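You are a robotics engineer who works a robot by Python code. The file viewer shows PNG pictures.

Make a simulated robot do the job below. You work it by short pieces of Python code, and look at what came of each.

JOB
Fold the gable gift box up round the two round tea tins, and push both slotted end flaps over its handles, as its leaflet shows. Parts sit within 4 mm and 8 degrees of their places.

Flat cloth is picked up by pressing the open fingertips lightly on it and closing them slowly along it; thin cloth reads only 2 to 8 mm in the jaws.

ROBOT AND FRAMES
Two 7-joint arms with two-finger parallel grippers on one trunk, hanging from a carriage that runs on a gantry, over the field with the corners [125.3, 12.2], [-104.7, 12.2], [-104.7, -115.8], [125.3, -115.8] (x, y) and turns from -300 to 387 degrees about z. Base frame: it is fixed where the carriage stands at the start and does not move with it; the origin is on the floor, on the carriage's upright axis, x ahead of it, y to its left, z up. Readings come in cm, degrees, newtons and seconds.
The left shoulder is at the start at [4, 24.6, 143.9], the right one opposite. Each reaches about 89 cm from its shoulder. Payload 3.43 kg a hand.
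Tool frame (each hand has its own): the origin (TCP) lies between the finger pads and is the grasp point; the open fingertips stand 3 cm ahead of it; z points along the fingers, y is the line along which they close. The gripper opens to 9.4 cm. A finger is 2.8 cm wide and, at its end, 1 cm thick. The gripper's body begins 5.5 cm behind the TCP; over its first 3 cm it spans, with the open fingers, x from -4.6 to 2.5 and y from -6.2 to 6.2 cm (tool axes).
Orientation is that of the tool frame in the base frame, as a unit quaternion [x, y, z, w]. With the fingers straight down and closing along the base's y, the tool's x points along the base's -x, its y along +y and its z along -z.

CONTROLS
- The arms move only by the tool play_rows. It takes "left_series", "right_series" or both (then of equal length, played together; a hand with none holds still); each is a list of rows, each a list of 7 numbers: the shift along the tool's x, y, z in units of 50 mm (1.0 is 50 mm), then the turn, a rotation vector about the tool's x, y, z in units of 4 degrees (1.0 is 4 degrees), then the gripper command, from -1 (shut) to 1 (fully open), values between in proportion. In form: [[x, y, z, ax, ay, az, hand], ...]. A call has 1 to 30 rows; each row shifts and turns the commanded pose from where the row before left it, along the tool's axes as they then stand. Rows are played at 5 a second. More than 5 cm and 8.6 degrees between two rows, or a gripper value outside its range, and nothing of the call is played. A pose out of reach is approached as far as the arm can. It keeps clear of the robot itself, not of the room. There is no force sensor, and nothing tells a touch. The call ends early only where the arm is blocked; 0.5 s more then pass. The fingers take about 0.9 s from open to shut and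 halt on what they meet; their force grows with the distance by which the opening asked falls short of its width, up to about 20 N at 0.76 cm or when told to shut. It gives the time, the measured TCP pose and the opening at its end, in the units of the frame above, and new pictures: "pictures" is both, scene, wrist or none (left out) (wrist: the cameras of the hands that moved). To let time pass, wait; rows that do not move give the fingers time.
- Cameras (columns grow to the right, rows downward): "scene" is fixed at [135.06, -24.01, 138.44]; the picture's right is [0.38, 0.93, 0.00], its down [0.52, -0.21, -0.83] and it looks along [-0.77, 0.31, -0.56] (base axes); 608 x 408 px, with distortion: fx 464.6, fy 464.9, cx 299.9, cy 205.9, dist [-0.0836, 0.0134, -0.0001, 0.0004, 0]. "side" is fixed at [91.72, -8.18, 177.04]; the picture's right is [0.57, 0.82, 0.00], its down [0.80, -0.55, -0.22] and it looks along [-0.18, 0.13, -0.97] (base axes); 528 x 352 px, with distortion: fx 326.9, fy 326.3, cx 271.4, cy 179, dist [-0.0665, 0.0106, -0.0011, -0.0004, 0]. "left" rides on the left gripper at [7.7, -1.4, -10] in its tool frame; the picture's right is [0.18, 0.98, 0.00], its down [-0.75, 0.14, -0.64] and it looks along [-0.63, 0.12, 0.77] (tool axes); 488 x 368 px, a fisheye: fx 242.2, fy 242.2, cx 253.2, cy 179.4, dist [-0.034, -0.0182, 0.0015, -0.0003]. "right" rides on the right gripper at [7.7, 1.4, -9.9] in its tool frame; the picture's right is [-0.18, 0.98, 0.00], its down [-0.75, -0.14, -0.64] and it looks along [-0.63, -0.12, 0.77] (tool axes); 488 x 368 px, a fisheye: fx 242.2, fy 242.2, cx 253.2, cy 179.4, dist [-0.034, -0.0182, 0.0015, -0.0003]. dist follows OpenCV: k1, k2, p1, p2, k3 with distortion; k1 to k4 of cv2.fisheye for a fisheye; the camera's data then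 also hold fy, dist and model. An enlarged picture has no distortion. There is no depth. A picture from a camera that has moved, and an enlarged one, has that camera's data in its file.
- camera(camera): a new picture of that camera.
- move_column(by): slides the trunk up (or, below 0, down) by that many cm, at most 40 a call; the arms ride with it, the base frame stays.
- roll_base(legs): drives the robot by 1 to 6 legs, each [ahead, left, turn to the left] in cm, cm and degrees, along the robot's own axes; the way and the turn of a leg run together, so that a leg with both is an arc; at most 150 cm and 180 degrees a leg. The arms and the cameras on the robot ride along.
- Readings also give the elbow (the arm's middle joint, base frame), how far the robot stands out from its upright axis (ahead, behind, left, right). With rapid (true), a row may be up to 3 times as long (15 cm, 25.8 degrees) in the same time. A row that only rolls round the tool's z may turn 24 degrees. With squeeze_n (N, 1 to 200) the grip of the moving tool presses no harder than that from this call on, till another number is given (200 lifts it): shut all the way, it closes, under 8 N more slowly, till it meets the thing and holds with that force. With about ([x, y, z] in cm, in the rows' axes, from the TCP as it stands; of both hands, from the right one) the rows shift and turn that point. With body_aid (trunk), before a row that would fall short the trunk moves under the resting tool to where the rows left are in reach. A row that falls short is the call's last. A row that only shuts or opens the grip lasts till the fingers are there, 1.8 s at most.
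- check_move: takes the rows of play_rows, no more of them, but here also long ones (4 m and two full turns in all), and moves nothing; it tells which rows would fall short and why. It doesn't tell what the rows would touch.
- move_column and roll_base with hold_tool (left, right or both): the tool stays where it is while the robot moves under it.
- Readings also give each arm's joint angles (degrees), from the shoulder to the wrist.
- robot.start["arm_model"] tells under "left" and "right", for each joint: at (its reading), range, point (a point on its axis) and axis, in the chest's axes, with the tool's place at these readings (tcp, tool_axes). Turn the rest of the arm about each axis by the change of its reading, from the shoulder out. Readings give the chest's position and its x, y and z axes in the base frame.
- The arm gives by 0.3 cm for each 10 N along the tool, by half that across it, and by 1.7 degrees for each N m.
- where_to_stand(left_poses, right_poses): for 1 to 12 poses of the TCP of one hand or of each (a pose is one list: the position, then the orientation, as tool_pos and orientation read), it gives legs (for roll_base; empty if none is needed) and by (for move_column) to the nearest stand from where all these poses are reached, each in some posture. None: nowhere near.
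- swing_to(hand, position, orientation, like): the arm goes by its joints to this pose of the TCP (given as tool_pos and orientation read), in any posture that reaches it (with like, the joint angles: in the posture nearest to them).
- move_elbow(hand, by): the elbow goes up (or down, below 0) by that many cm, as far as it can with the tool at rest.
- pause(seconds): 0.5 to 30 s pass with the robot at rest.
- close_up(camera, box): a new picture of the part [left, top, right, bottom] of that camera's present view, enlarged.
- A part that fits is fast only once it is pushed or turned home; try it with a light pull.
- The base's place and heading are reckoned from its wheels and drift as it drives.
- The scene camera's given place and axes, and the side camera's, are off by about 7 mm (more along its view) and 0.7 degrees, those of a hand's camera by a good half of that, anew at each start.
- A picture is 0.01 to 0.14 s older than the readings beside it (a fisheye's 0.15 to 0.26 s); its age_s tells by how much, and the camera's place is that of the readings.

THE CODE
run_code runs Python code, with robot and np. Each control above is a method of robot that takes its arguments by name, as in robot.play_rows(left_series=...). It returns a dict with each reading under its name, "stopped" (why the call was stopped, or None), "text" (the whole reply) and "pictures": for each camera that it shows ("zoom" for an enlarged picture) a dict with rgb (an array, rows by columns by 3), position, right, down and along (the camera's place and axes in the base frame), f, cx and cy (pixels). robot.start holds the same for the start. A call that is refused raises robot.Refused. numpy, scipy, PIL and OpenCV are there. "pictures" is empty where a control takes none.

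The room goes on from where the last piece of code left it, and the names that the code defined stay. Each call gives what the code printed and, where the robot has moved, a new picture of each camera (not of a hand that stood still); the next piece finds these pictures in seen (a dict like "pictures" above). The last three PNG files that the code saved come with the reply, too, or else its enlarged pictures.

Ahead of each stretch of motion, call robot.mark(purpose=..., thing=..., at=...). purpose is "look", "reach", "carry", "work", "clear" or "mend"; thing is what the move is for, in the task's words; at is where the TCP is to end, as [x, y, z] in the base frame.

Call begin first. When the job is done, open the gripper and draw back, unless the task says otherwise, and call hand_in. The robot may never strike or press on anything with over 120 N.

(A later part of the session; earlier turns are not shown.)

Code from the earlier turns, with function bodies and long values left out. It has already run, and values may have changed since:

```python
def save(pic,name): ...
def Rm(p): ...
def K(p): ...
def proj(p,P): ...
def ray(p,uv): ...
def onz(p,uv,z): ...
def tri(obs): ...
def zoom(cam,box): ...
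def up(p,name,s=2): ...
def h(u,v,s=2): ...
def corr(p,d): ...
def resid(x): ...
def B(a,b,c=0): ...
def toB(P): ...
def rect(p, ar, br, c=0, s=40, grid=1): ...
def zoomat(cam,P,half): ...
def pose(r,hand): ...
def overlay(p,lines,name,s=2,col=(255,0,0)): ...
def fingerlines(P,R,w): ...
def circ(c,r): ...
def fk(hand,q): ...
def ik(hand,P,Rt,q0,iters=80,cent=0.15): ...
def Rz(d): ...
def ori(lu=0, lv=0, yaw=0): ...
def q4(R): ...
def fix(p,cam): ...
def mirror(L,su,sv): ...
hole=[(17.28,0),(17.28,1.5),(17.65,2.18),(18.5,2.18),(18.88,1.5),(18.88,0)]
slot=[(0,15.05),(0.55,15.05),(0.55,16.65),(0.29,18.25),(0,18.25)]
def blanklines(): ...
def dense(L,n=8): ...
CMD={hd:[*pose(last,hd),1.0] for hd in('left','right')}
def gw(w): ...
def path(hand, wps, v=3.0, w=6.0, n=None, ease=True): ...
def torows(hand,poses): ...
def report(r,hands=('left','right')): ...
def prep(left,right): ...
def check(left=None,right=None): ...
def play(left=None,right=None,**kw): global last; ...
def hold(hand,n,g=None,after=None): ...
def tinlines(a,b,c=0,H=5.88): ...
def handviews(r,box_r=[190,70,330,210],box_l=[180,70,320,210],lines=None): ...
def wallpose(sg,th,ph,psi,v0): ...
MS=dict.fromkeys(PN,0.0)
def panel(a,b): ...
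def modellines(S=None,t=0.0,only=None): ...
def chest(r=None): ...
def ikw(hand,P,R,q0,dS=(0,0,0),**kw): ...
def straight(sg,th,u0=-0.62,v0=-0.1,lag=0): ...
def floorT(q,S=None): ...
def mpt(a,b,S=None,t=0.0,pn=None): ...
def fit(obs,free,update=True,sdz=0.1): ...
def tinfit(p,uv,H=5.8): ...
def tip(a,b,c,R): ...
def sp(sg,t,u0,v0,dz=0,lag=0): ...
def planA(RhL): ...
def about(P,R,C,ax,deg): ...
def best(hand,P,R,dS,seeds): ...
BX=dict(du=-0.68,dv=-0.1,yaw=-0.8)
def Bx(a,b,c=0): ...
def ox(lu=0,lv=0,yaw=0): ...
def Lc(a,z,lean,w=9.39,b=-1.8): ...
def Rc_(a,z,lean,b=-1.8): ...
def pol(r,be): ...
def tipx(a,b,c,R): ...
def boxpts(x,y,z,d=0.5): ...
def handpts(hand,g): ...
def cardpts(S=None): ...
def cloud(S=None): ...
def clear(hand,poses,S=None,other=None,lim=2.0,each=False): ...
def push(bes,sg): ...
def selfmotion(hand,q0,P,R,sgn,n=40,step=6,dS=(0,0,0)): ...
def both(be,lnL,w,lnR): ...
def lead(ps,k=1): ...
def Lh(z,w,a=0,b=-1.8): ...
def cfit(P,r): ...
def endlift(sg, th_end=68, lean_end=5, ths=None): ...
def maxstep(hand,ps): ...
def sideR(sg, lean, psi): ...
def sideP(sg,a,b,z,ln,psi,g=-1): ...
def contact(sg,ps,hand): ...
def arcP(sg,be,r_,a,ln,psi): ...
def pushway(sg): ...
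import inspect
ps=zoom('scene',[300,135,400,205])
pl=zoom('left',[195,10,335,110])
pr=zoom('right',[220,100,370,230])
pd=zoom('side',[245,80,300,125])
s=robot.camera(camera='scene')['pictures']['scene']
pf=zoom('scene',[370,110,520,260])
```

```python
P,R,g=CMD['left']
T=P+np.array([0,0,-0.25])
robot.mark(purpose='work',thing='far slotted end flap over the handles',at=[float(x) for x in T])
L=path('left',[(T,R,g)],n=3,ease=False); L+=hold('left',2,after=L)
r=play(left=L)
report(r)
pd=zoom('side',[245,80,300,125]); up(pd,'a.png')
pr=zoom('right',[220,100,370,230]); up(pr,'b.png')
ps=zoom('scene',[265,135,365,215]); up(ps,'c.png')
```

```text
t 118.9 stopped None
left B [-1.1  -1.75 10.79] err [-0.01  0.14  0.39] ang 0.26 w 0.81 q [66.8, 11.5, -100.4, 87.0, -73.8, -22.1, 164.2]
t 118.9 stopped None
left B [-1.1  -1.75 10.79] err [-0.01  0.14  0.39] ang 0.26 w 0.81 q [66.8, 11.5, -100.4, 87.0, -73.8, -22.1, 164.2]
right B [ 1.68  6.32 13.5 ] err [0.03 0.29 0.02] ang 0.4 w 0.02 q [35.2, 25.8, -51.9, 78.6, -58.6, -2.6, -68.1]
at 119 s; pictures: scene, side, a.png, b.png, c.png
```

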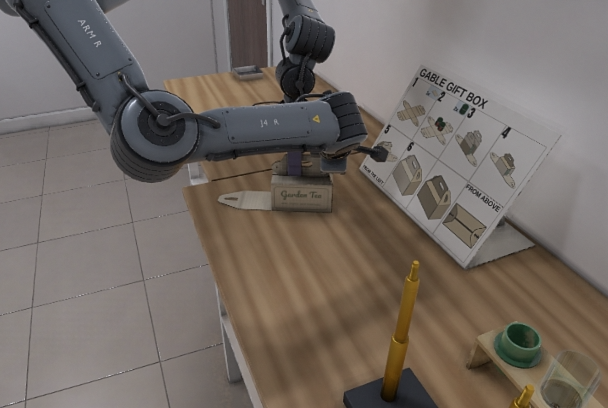

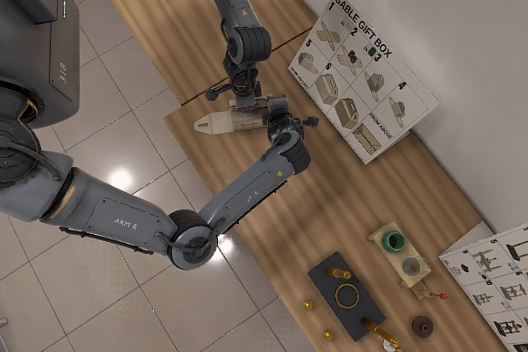

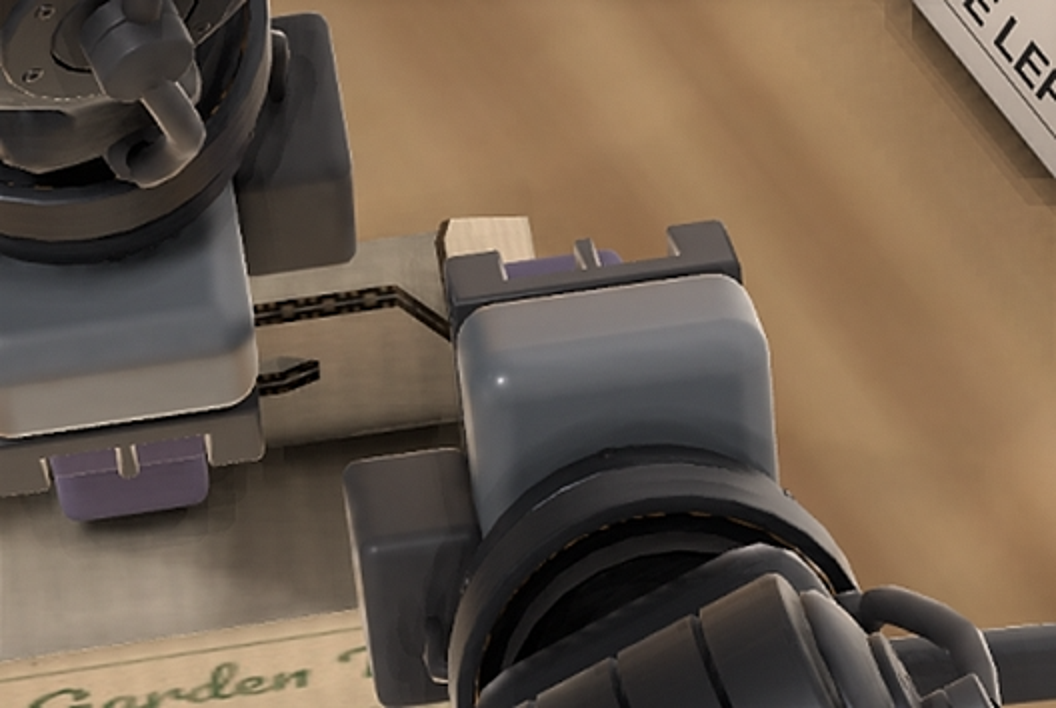

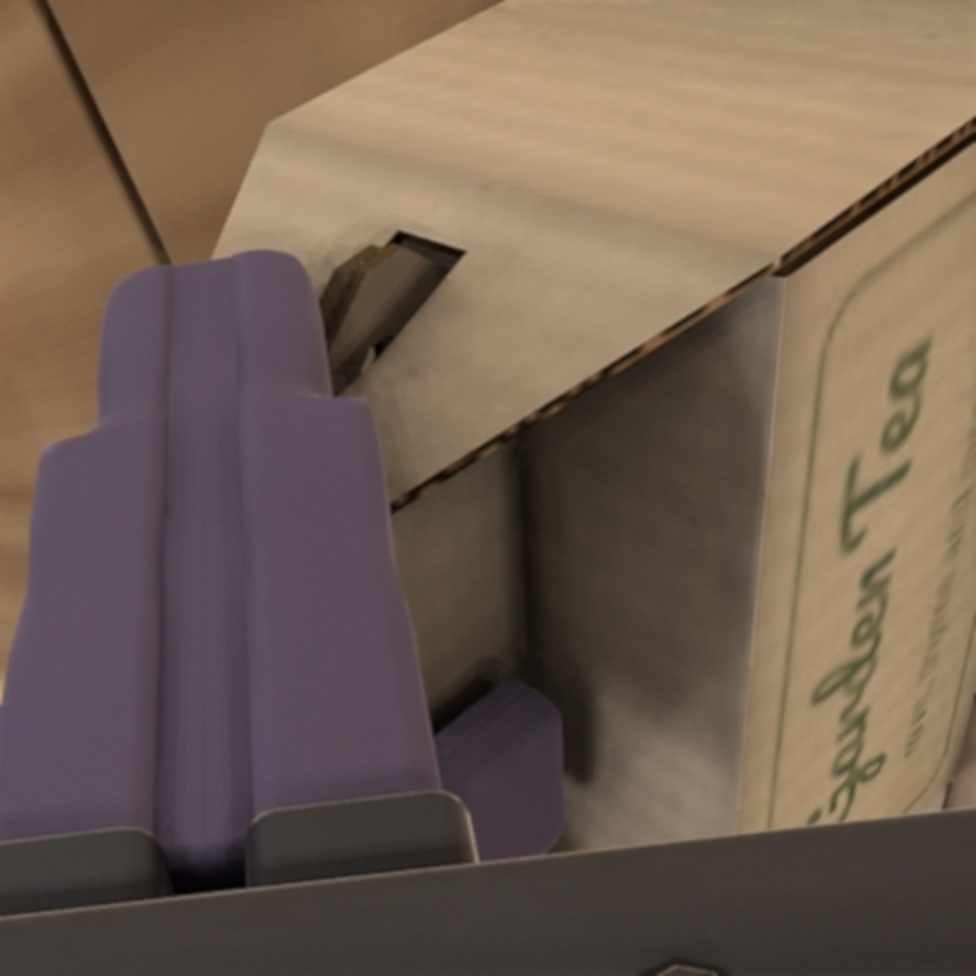

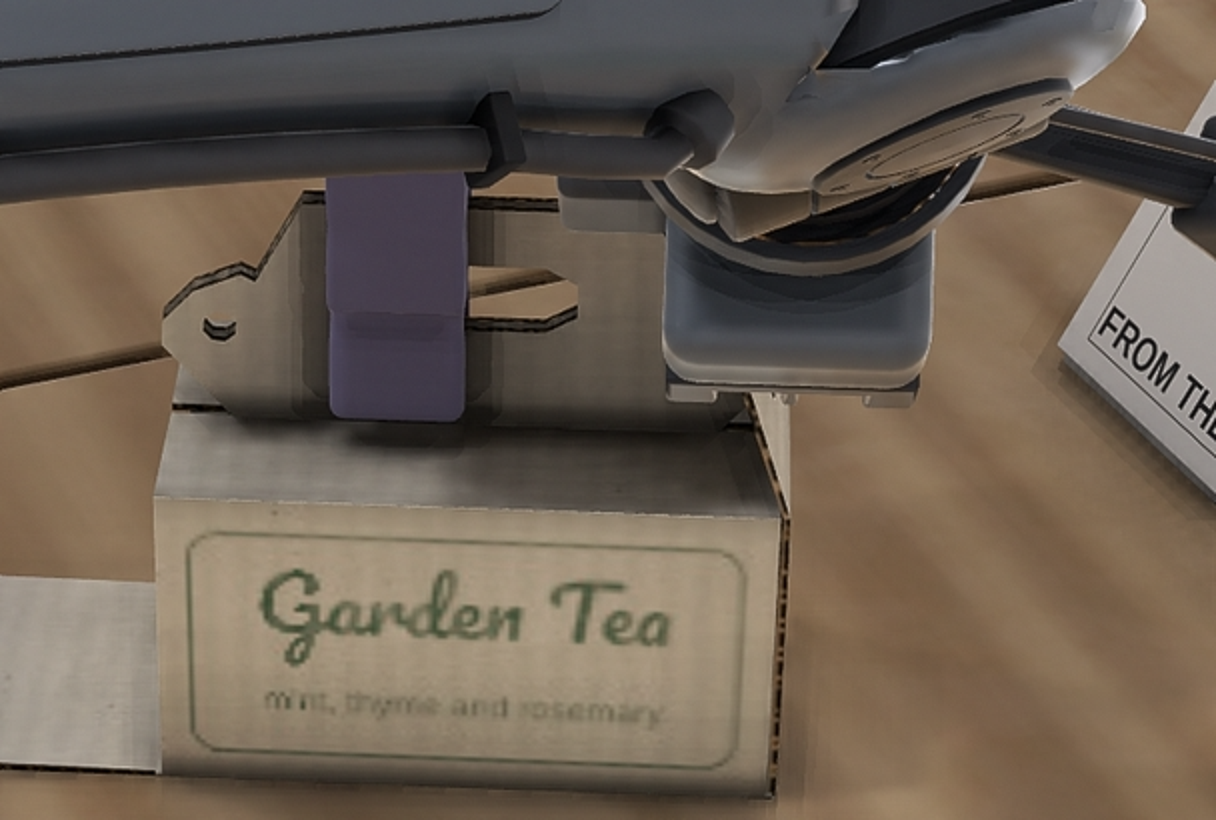

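```python
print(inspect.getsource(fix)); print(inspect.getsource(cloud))
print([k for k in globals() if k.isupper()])
MS.update({'E+':90,'G+':25,'dv':-0.15})
psf=fix(ps,'scene'); pdf=fix(pd,'side'); prf=fix(pr,'right')
overlay(psf,modellines(MS,0.16,['W+','R+','H+','E+','G+']),'c.png')
overlay(pdf,modellines(MS,0.16,['W+','R+','H+','E+','G+']),'a.png')
overlay(prf,modellines(MS,0.16,['W+','R+','H+','E+','G+']),'b.png')
```

```text
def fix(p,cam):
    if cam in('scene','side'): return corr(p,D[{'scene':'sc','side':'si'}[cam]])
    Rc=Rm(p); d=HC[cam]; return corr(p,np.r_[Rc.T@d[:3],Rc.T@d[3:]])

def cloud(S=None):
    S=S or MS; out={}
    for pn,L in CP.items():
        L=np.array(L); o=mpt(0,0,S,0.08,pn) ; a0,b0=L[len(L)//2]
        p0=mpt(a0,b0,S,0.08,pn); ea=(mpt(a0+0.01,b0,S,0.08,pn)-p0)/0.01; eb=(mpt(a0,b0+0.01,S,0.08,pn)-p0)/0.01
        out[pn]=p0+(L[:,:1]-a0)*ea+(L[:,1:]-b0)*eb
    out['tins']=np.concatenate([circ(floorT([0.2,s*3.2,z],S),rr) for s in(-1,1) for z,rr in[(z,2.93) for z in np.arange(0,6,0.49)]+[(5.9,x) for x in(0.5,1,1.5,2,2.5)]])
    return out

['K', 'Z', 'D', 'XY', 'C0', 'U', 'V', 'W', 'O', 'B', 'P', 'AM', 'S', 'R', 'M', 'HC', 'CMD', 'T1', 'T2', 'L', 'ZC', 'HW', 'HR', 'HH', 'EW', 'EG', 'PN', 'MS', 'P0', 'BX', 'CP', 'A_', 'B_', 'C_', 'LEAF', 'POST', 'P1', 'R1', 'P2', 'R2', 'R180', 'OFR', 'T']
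at 119 s; pictures: c.png, a.png, b.png
```

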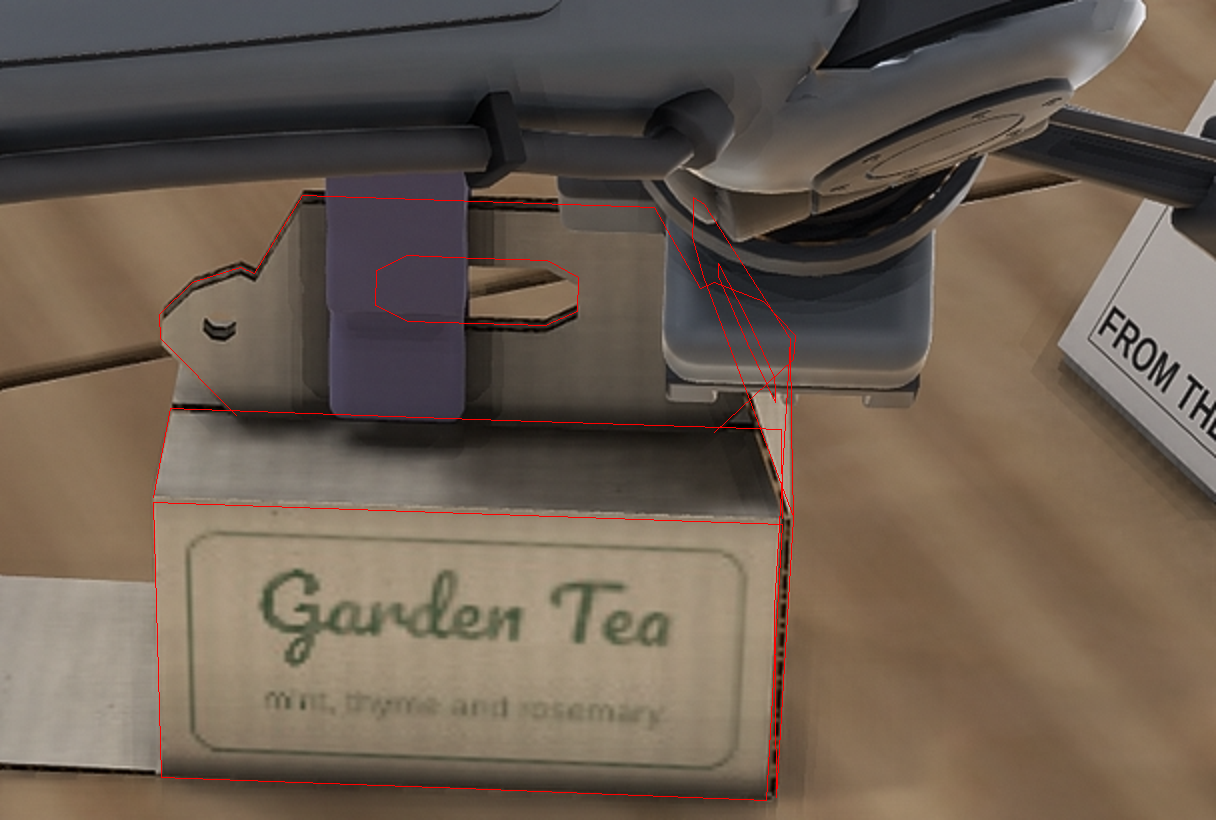

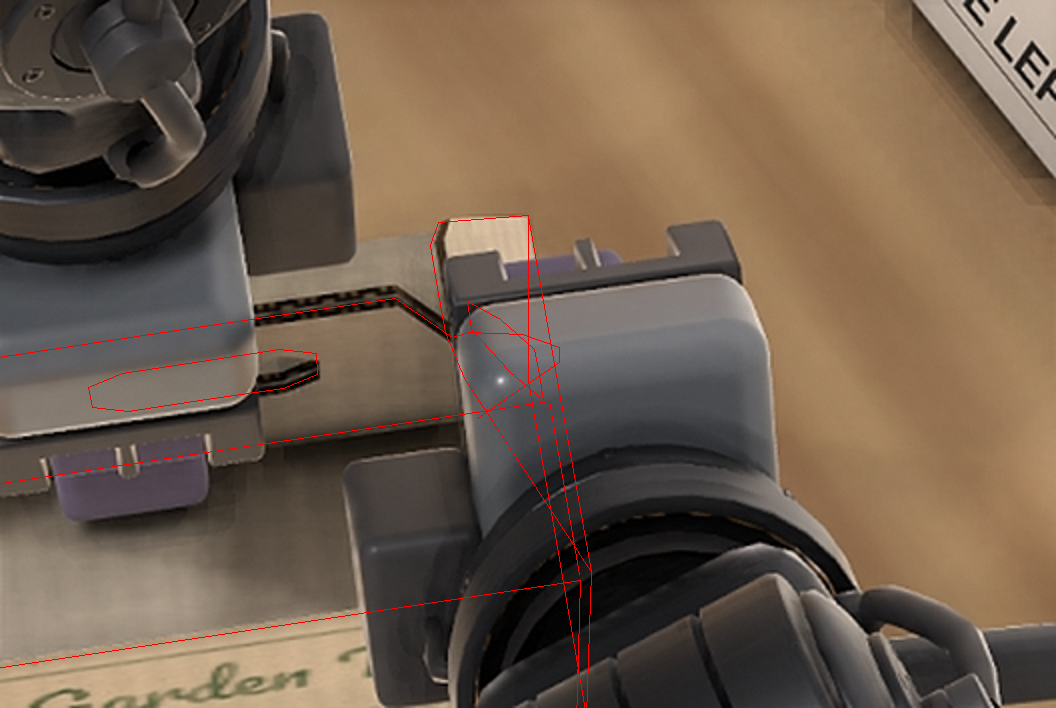

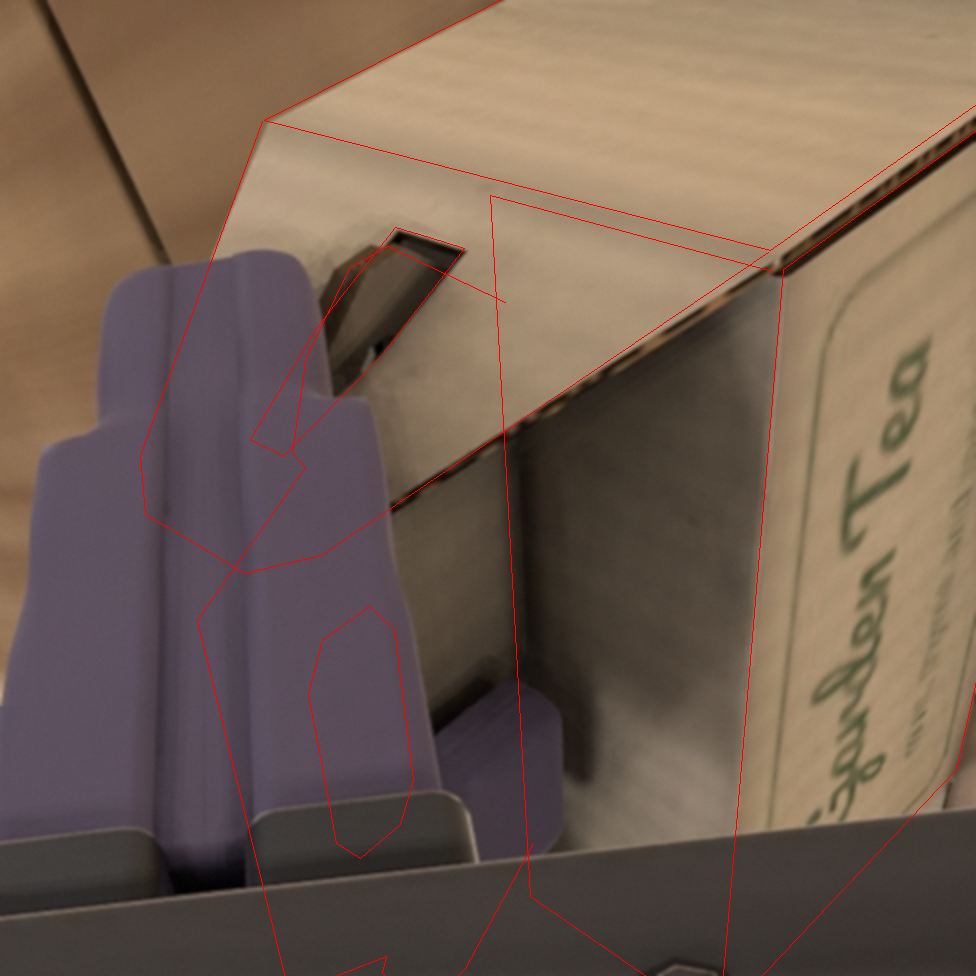

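```python
p1=fix(zoom('scene',[210,180,262,220]),'scene'); overlay(p1,modellines(MS,0.0,['G-']),'a.png')
p2=fix(zoom('side',[188,105,228,145]),'side'); overlay(p2,modellines(MS,0.0,['G-']),'b.png')
p3=fix(zoom('scene',[268,145,300,175]),'scene'); up(p3,'c.png')
print(p1['rgb'].shape,p2['rgb'].shape,p3['rgb'].shape)
```

```text
(410, 608, 3) (354, 528, 3) (410, 608, 3)
at 119 s; pictures: a.png, b.png, c.png
```

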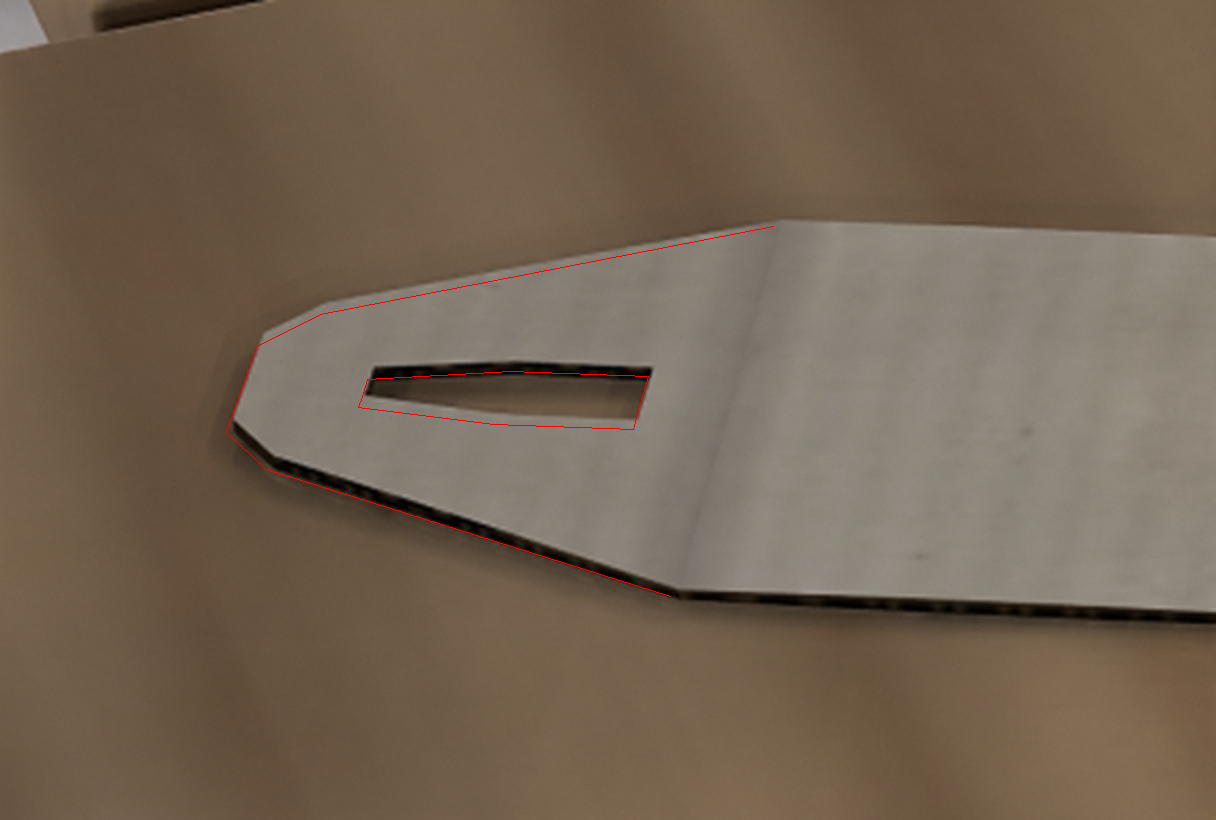

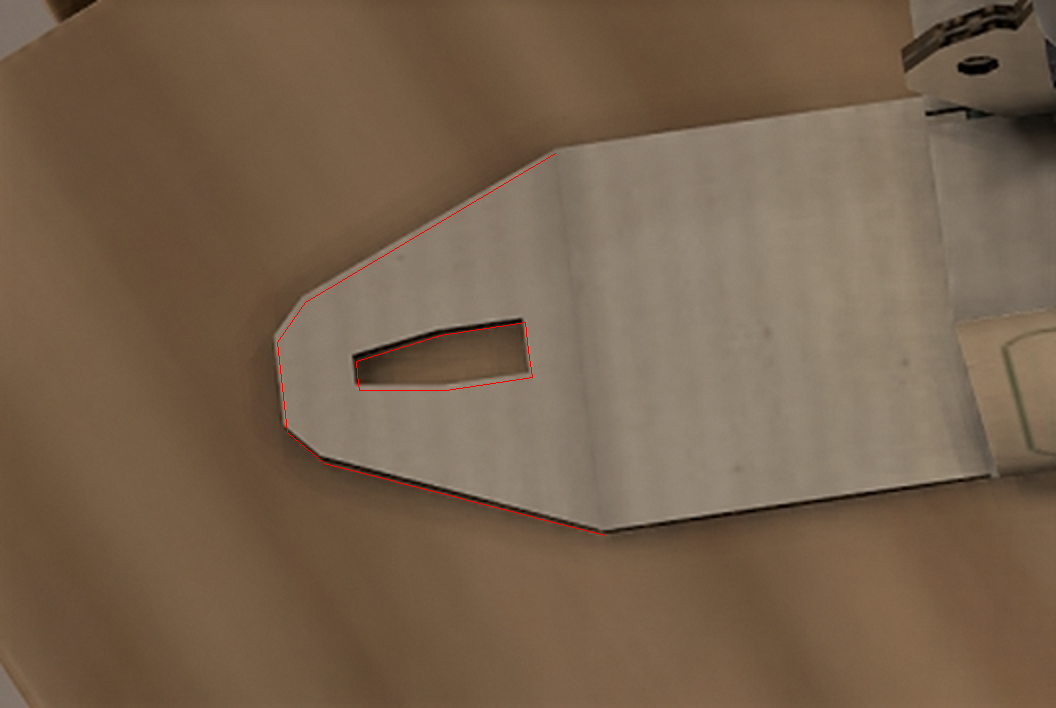

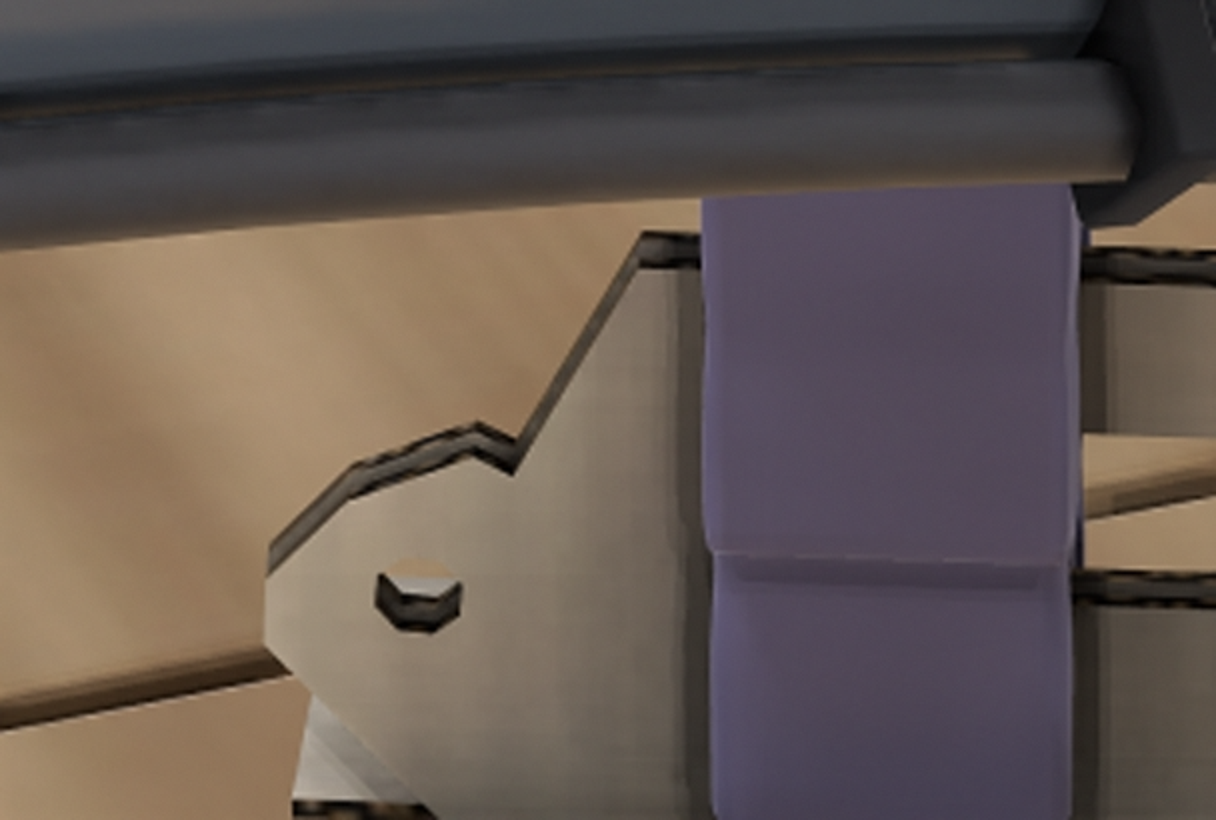

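```python
print(toB(CMD['right'][0]+3*CMD['right'][1][:,2]), toB(sideP(1,0.4,6.1,11.55,50,0)[0]))
T=sideP(1,0.4,5.7,11.4,50,0)
robot.mark(purpose='work',thing='far slotted end flap over the handles',at=[float(x) for x in T[0]])
Rr=path('right',[T],n=3,ease=False); Rr+=hold('right',2,after=Rr)
r=play(right=Rr); report(r,['left'])
def looks(G=None):
    global psf,pdf,prf
    pdf=fix(zoom('side',[245,80,300,125]),'side'); prf=fix(zoom('right',[220,100,370,230]),'right'); psf=fix(zoom('scene',[265,135,365,215]),'scene')
    if G: MS['G+']=G
    for p,n in((pdf,'a.png'),(prf,'b.png'),(psf,'c.png')): overlay(p,modellines(MS,0.16,['W+','R+','H+','E+','G+']),n)
looks(28)
```

```text
[-0.65  6.06 11.55] [ 1.65  6.03 13.48]
t 120.0 stopped None
right B [ 1.64  5.95 13.25] err [ 0.    0.32 -0.08] ang 0.71 w 0.02 q [34.6, 26.2, -51.9, 79.5, -58.1, -2.9, -68.0]
t 120.0 stopped None
left B [-1.08 -1.77 10.78] err [0.01 0.13 0.38] ang 0.26 w 0.81 q [66.8, 11.5, -100.4, 87.1, -73.8, -22.1, 164.2]
at 120 s; pictures: scene, right, side, a.png, b.png, c.png
```

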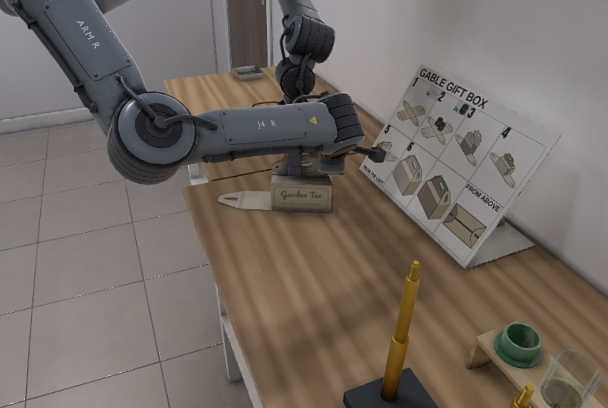

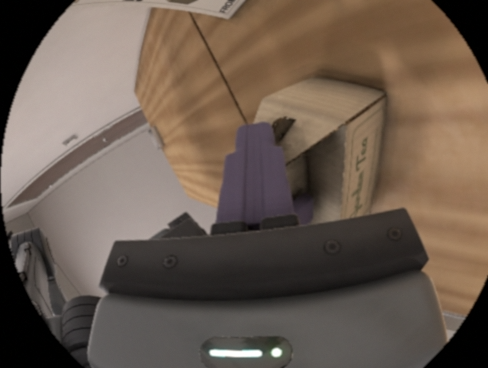

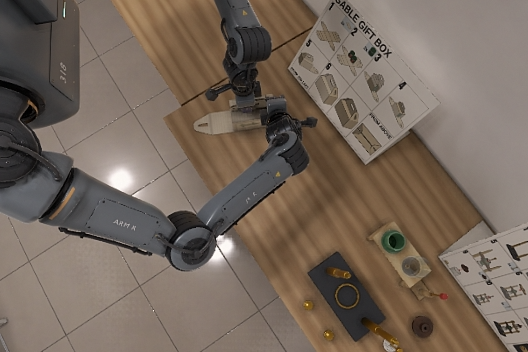

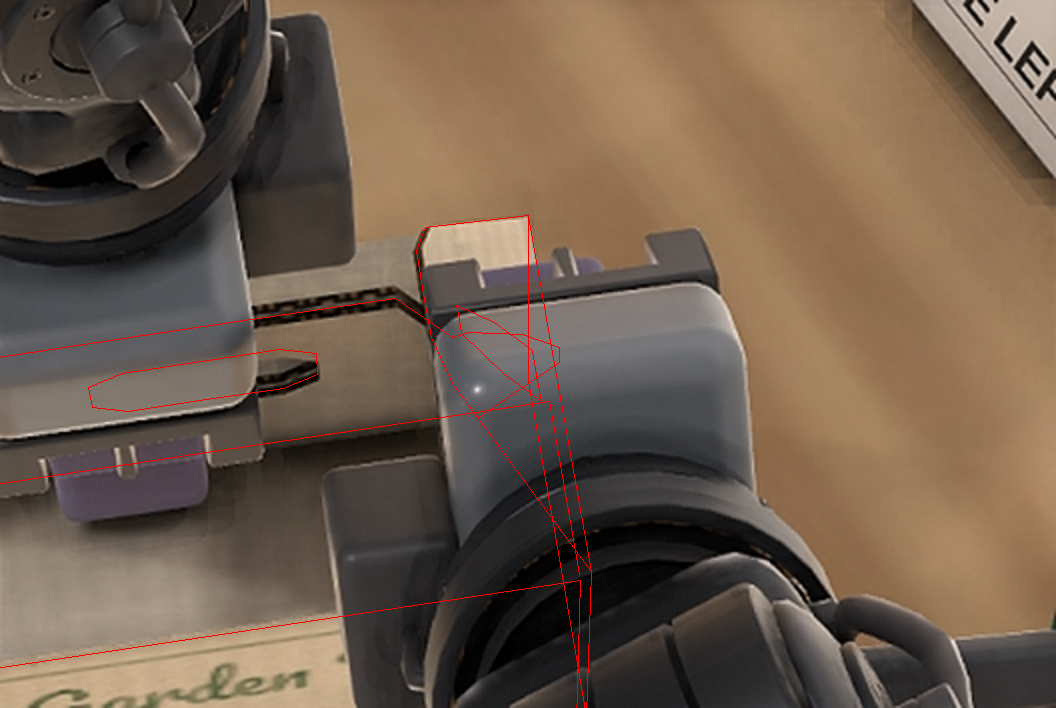

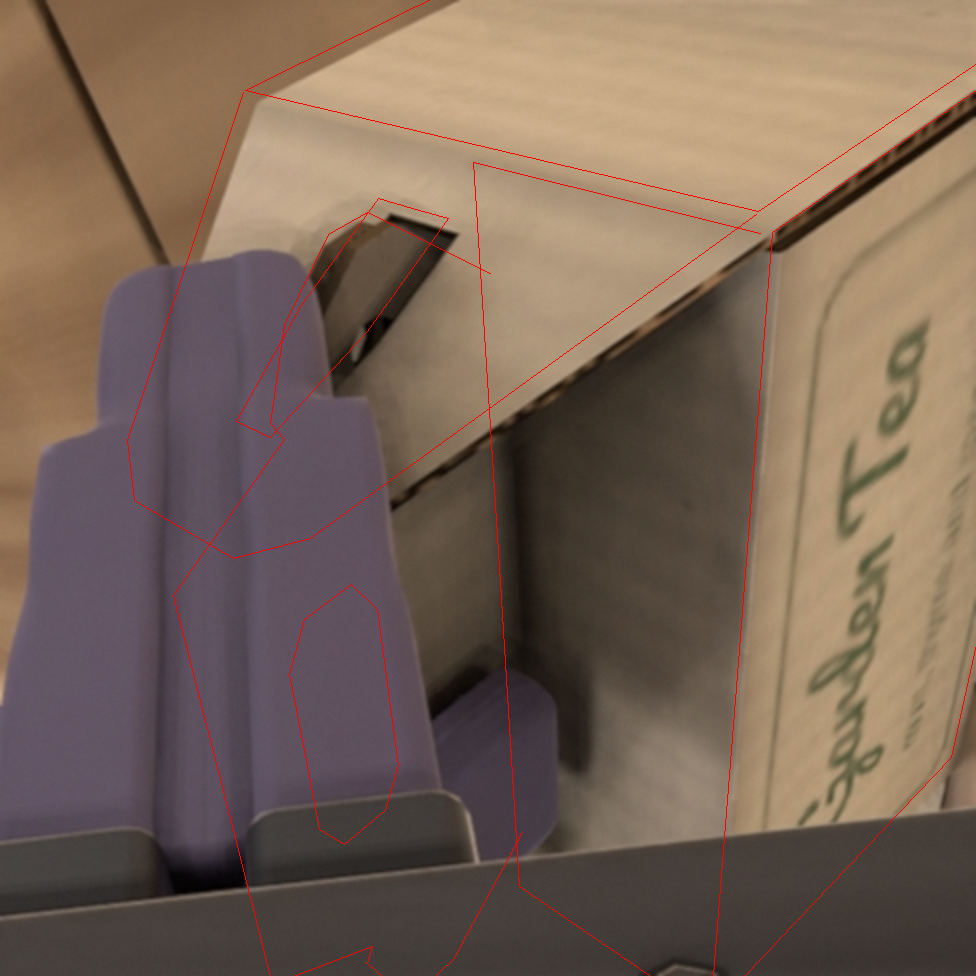

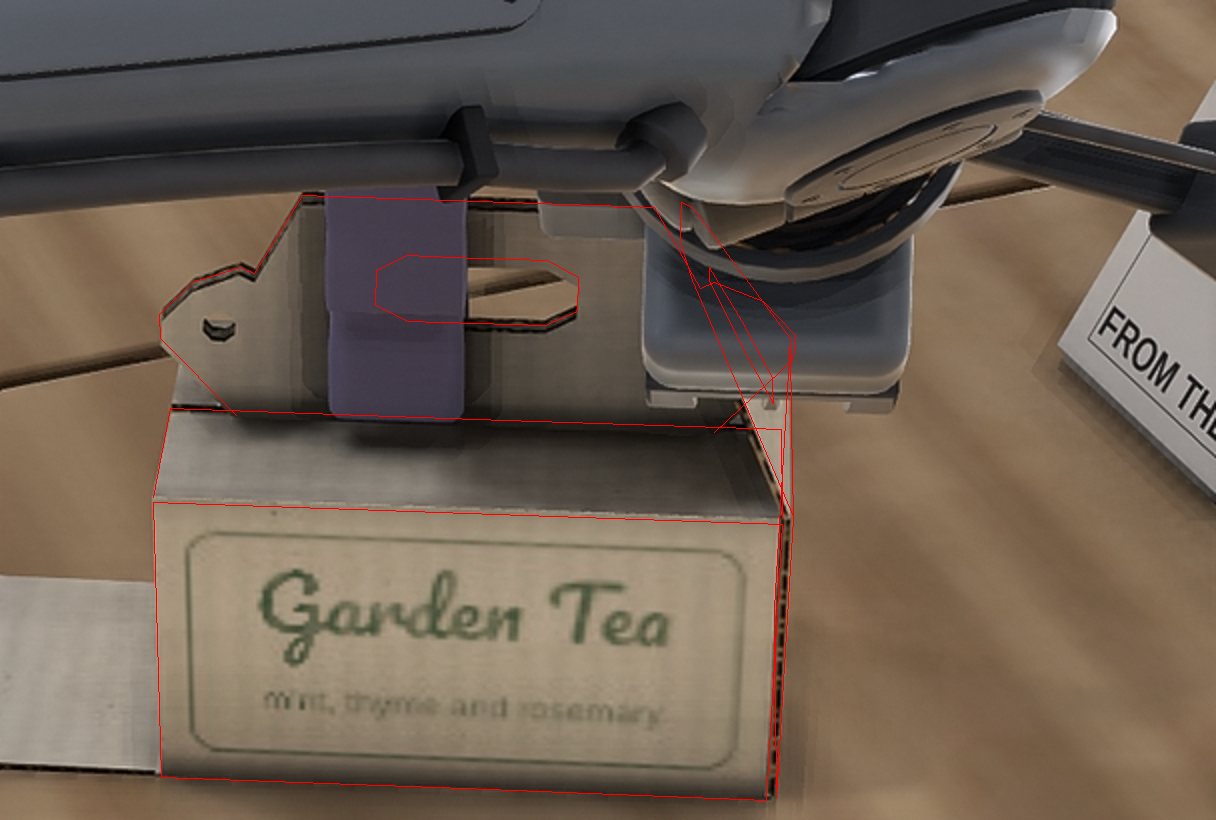

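```python
T=sideP(1,0.4,5.4,11.27,50,0)
robot.mark(purpose='work',thing='far slotted end flap over the handles',at=[float(x) for x in T[0]])
Rr=path('right',[T],n=2,ease=False); Rr+=hold('right',2,after=Rr)
r=play(right=Rr); report(r,['left'])
looks(31)
```

```text
t 120.9 stopped None
right B [ 1.73  5.87 13.19] err [ 0.09  0.54 -0.01] ang 0.89 w 0.02 q [34.2, 26.3, -51.9, 79.8, -57.9, -2.9, -68.1]
t 120.9 stopped None
left B [-1.08 -1.77 10.77] err [0.01 0.13 0.37] ang 0.26 w 0.81 q [66.7, 11.5, -100.4, 87.1, -73.7, -22.1, 164.2]
at 121 s; pictures: scene, side, a.png, b.png, c.png
```

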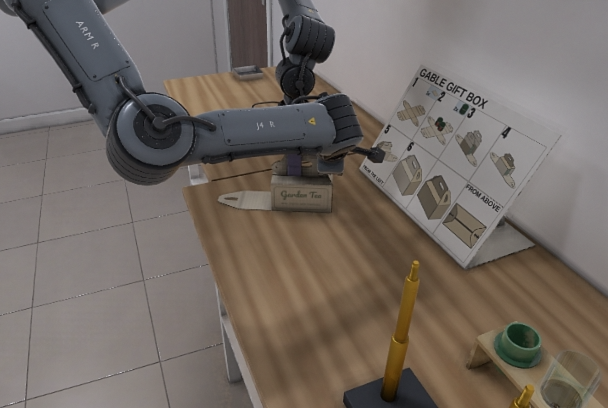

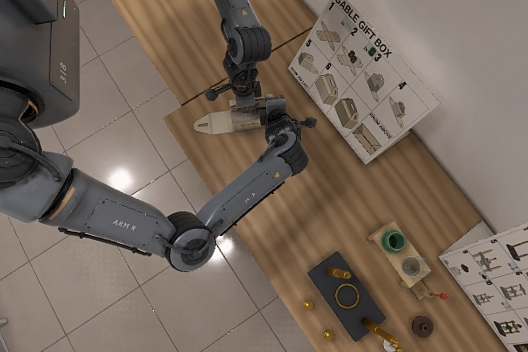

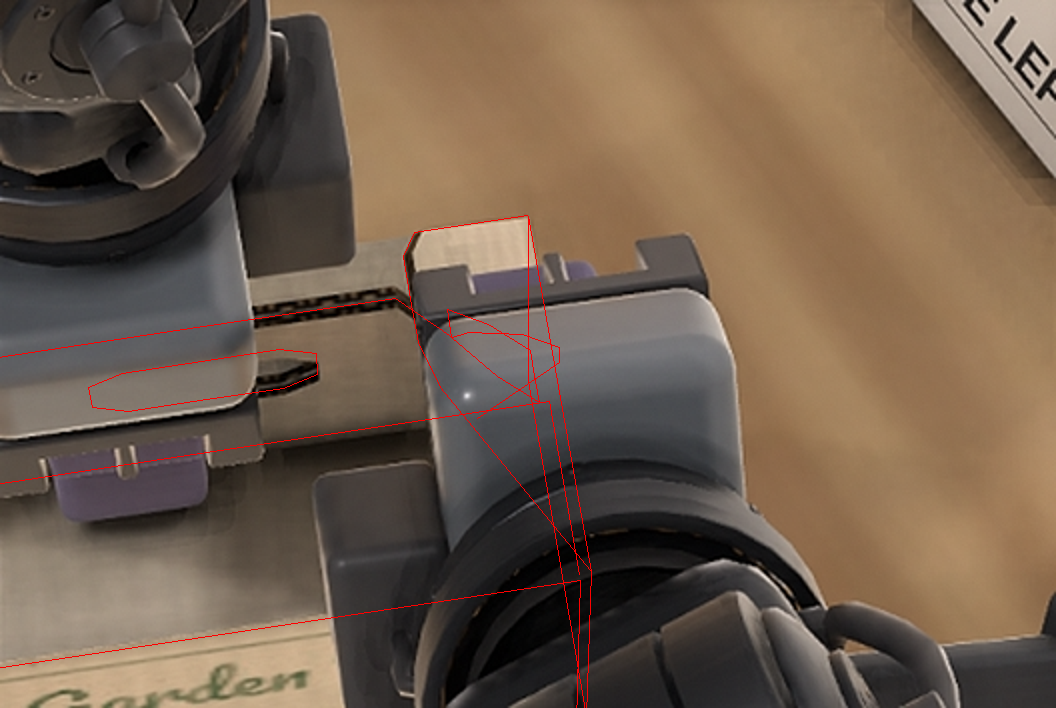

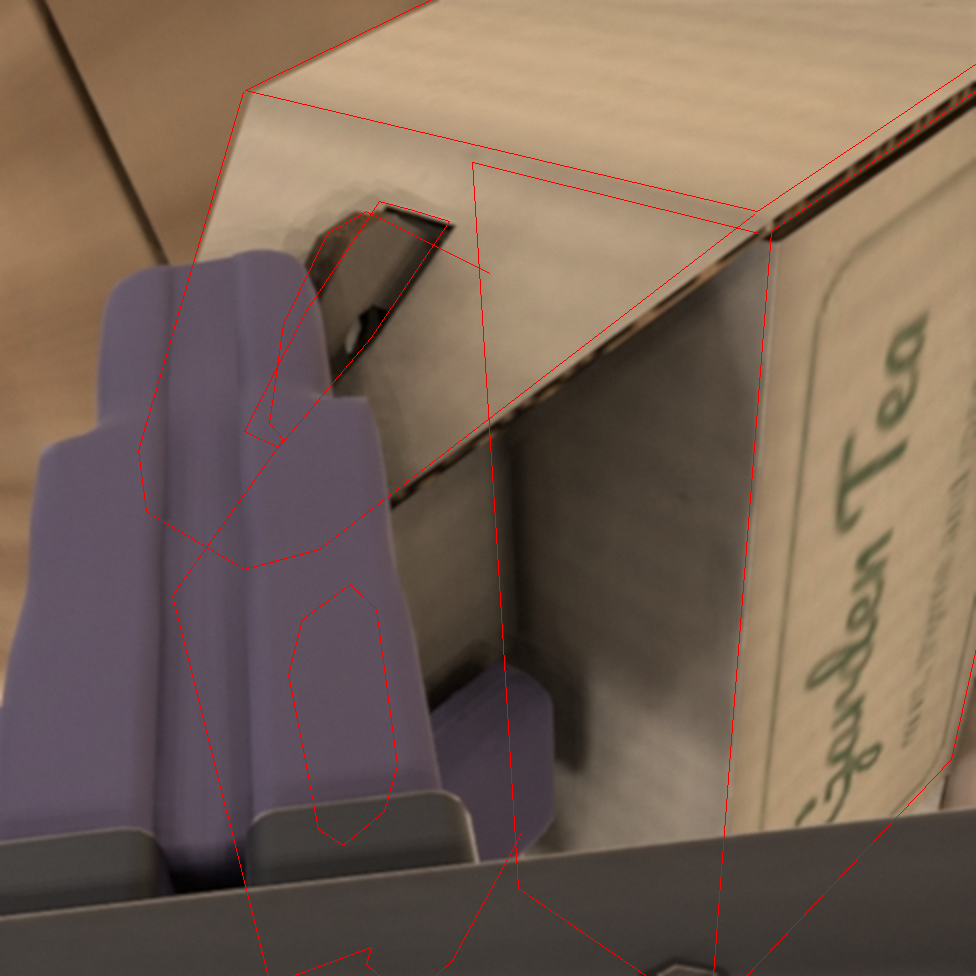

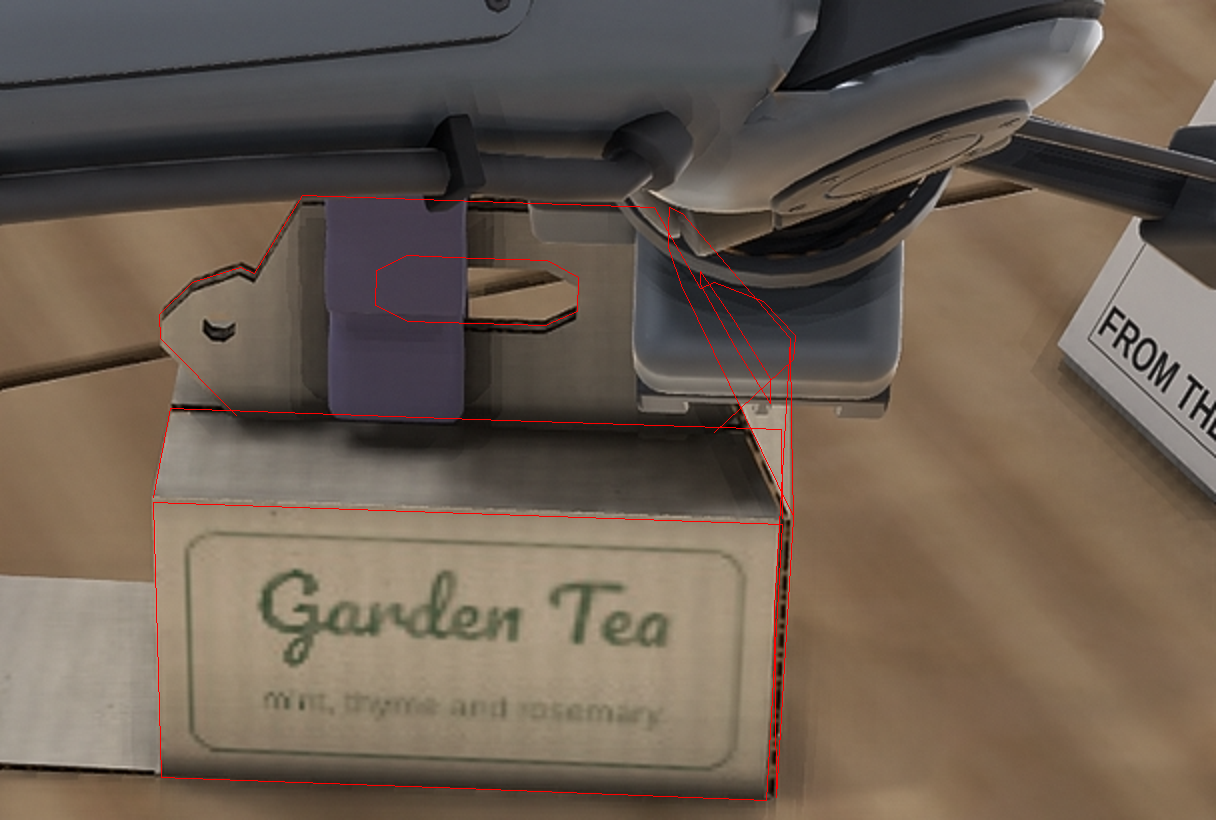

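```python
P,R,g=CMD['left']
T1_=sideP(1,0.4,5.55,11.33,50,0); T2_=sideP(1,0.4,6.2,11.6,50,0)
robot.mark(purpose='clear',thing='handles and far end flap, checking that the flap holds',at=[float(x) for x in T2_[0]])
L=path('left',[(P+[0,0,0.2],R,-1)],n=2,ease=False); L+=[(L[-1][0],R,gw(2.2))]*4
Rr=path('right',[T1_],n=2,ease=False); Rr+=hold('right',4,after=Rr)
sv=CMD['right']; CMD['right']=list(Rr[-1]); Rr+=path('right',[T2_],n=3,ease=False); CMD['right']=sv
Rr+=hold('right',2,after=Rr); L+=hold('left',len(Rr)-len(L),after=L)
r=play(left=L,right=Rr)
looks(30)
```

```text
t 123.4 stopped None
left B [-1.1  -1.77 10.58] err [-0.01  0.12 -0.02] ang 0.32 w 2.2 q [66.6, 12.1, -100.2, 87.2, -73.2, -22.1, 163.5]
right B [ 1.66  6.19 13.27] err [ 0.01  0.06 -0.26] ang 0.18 w 0.02 q [35.5, 25.7, -52.1, 78.2, -59.1, -2.1, -68.1]
at 123 s; pictures: scene, right, left, side, a.png, b.png, c.png
```

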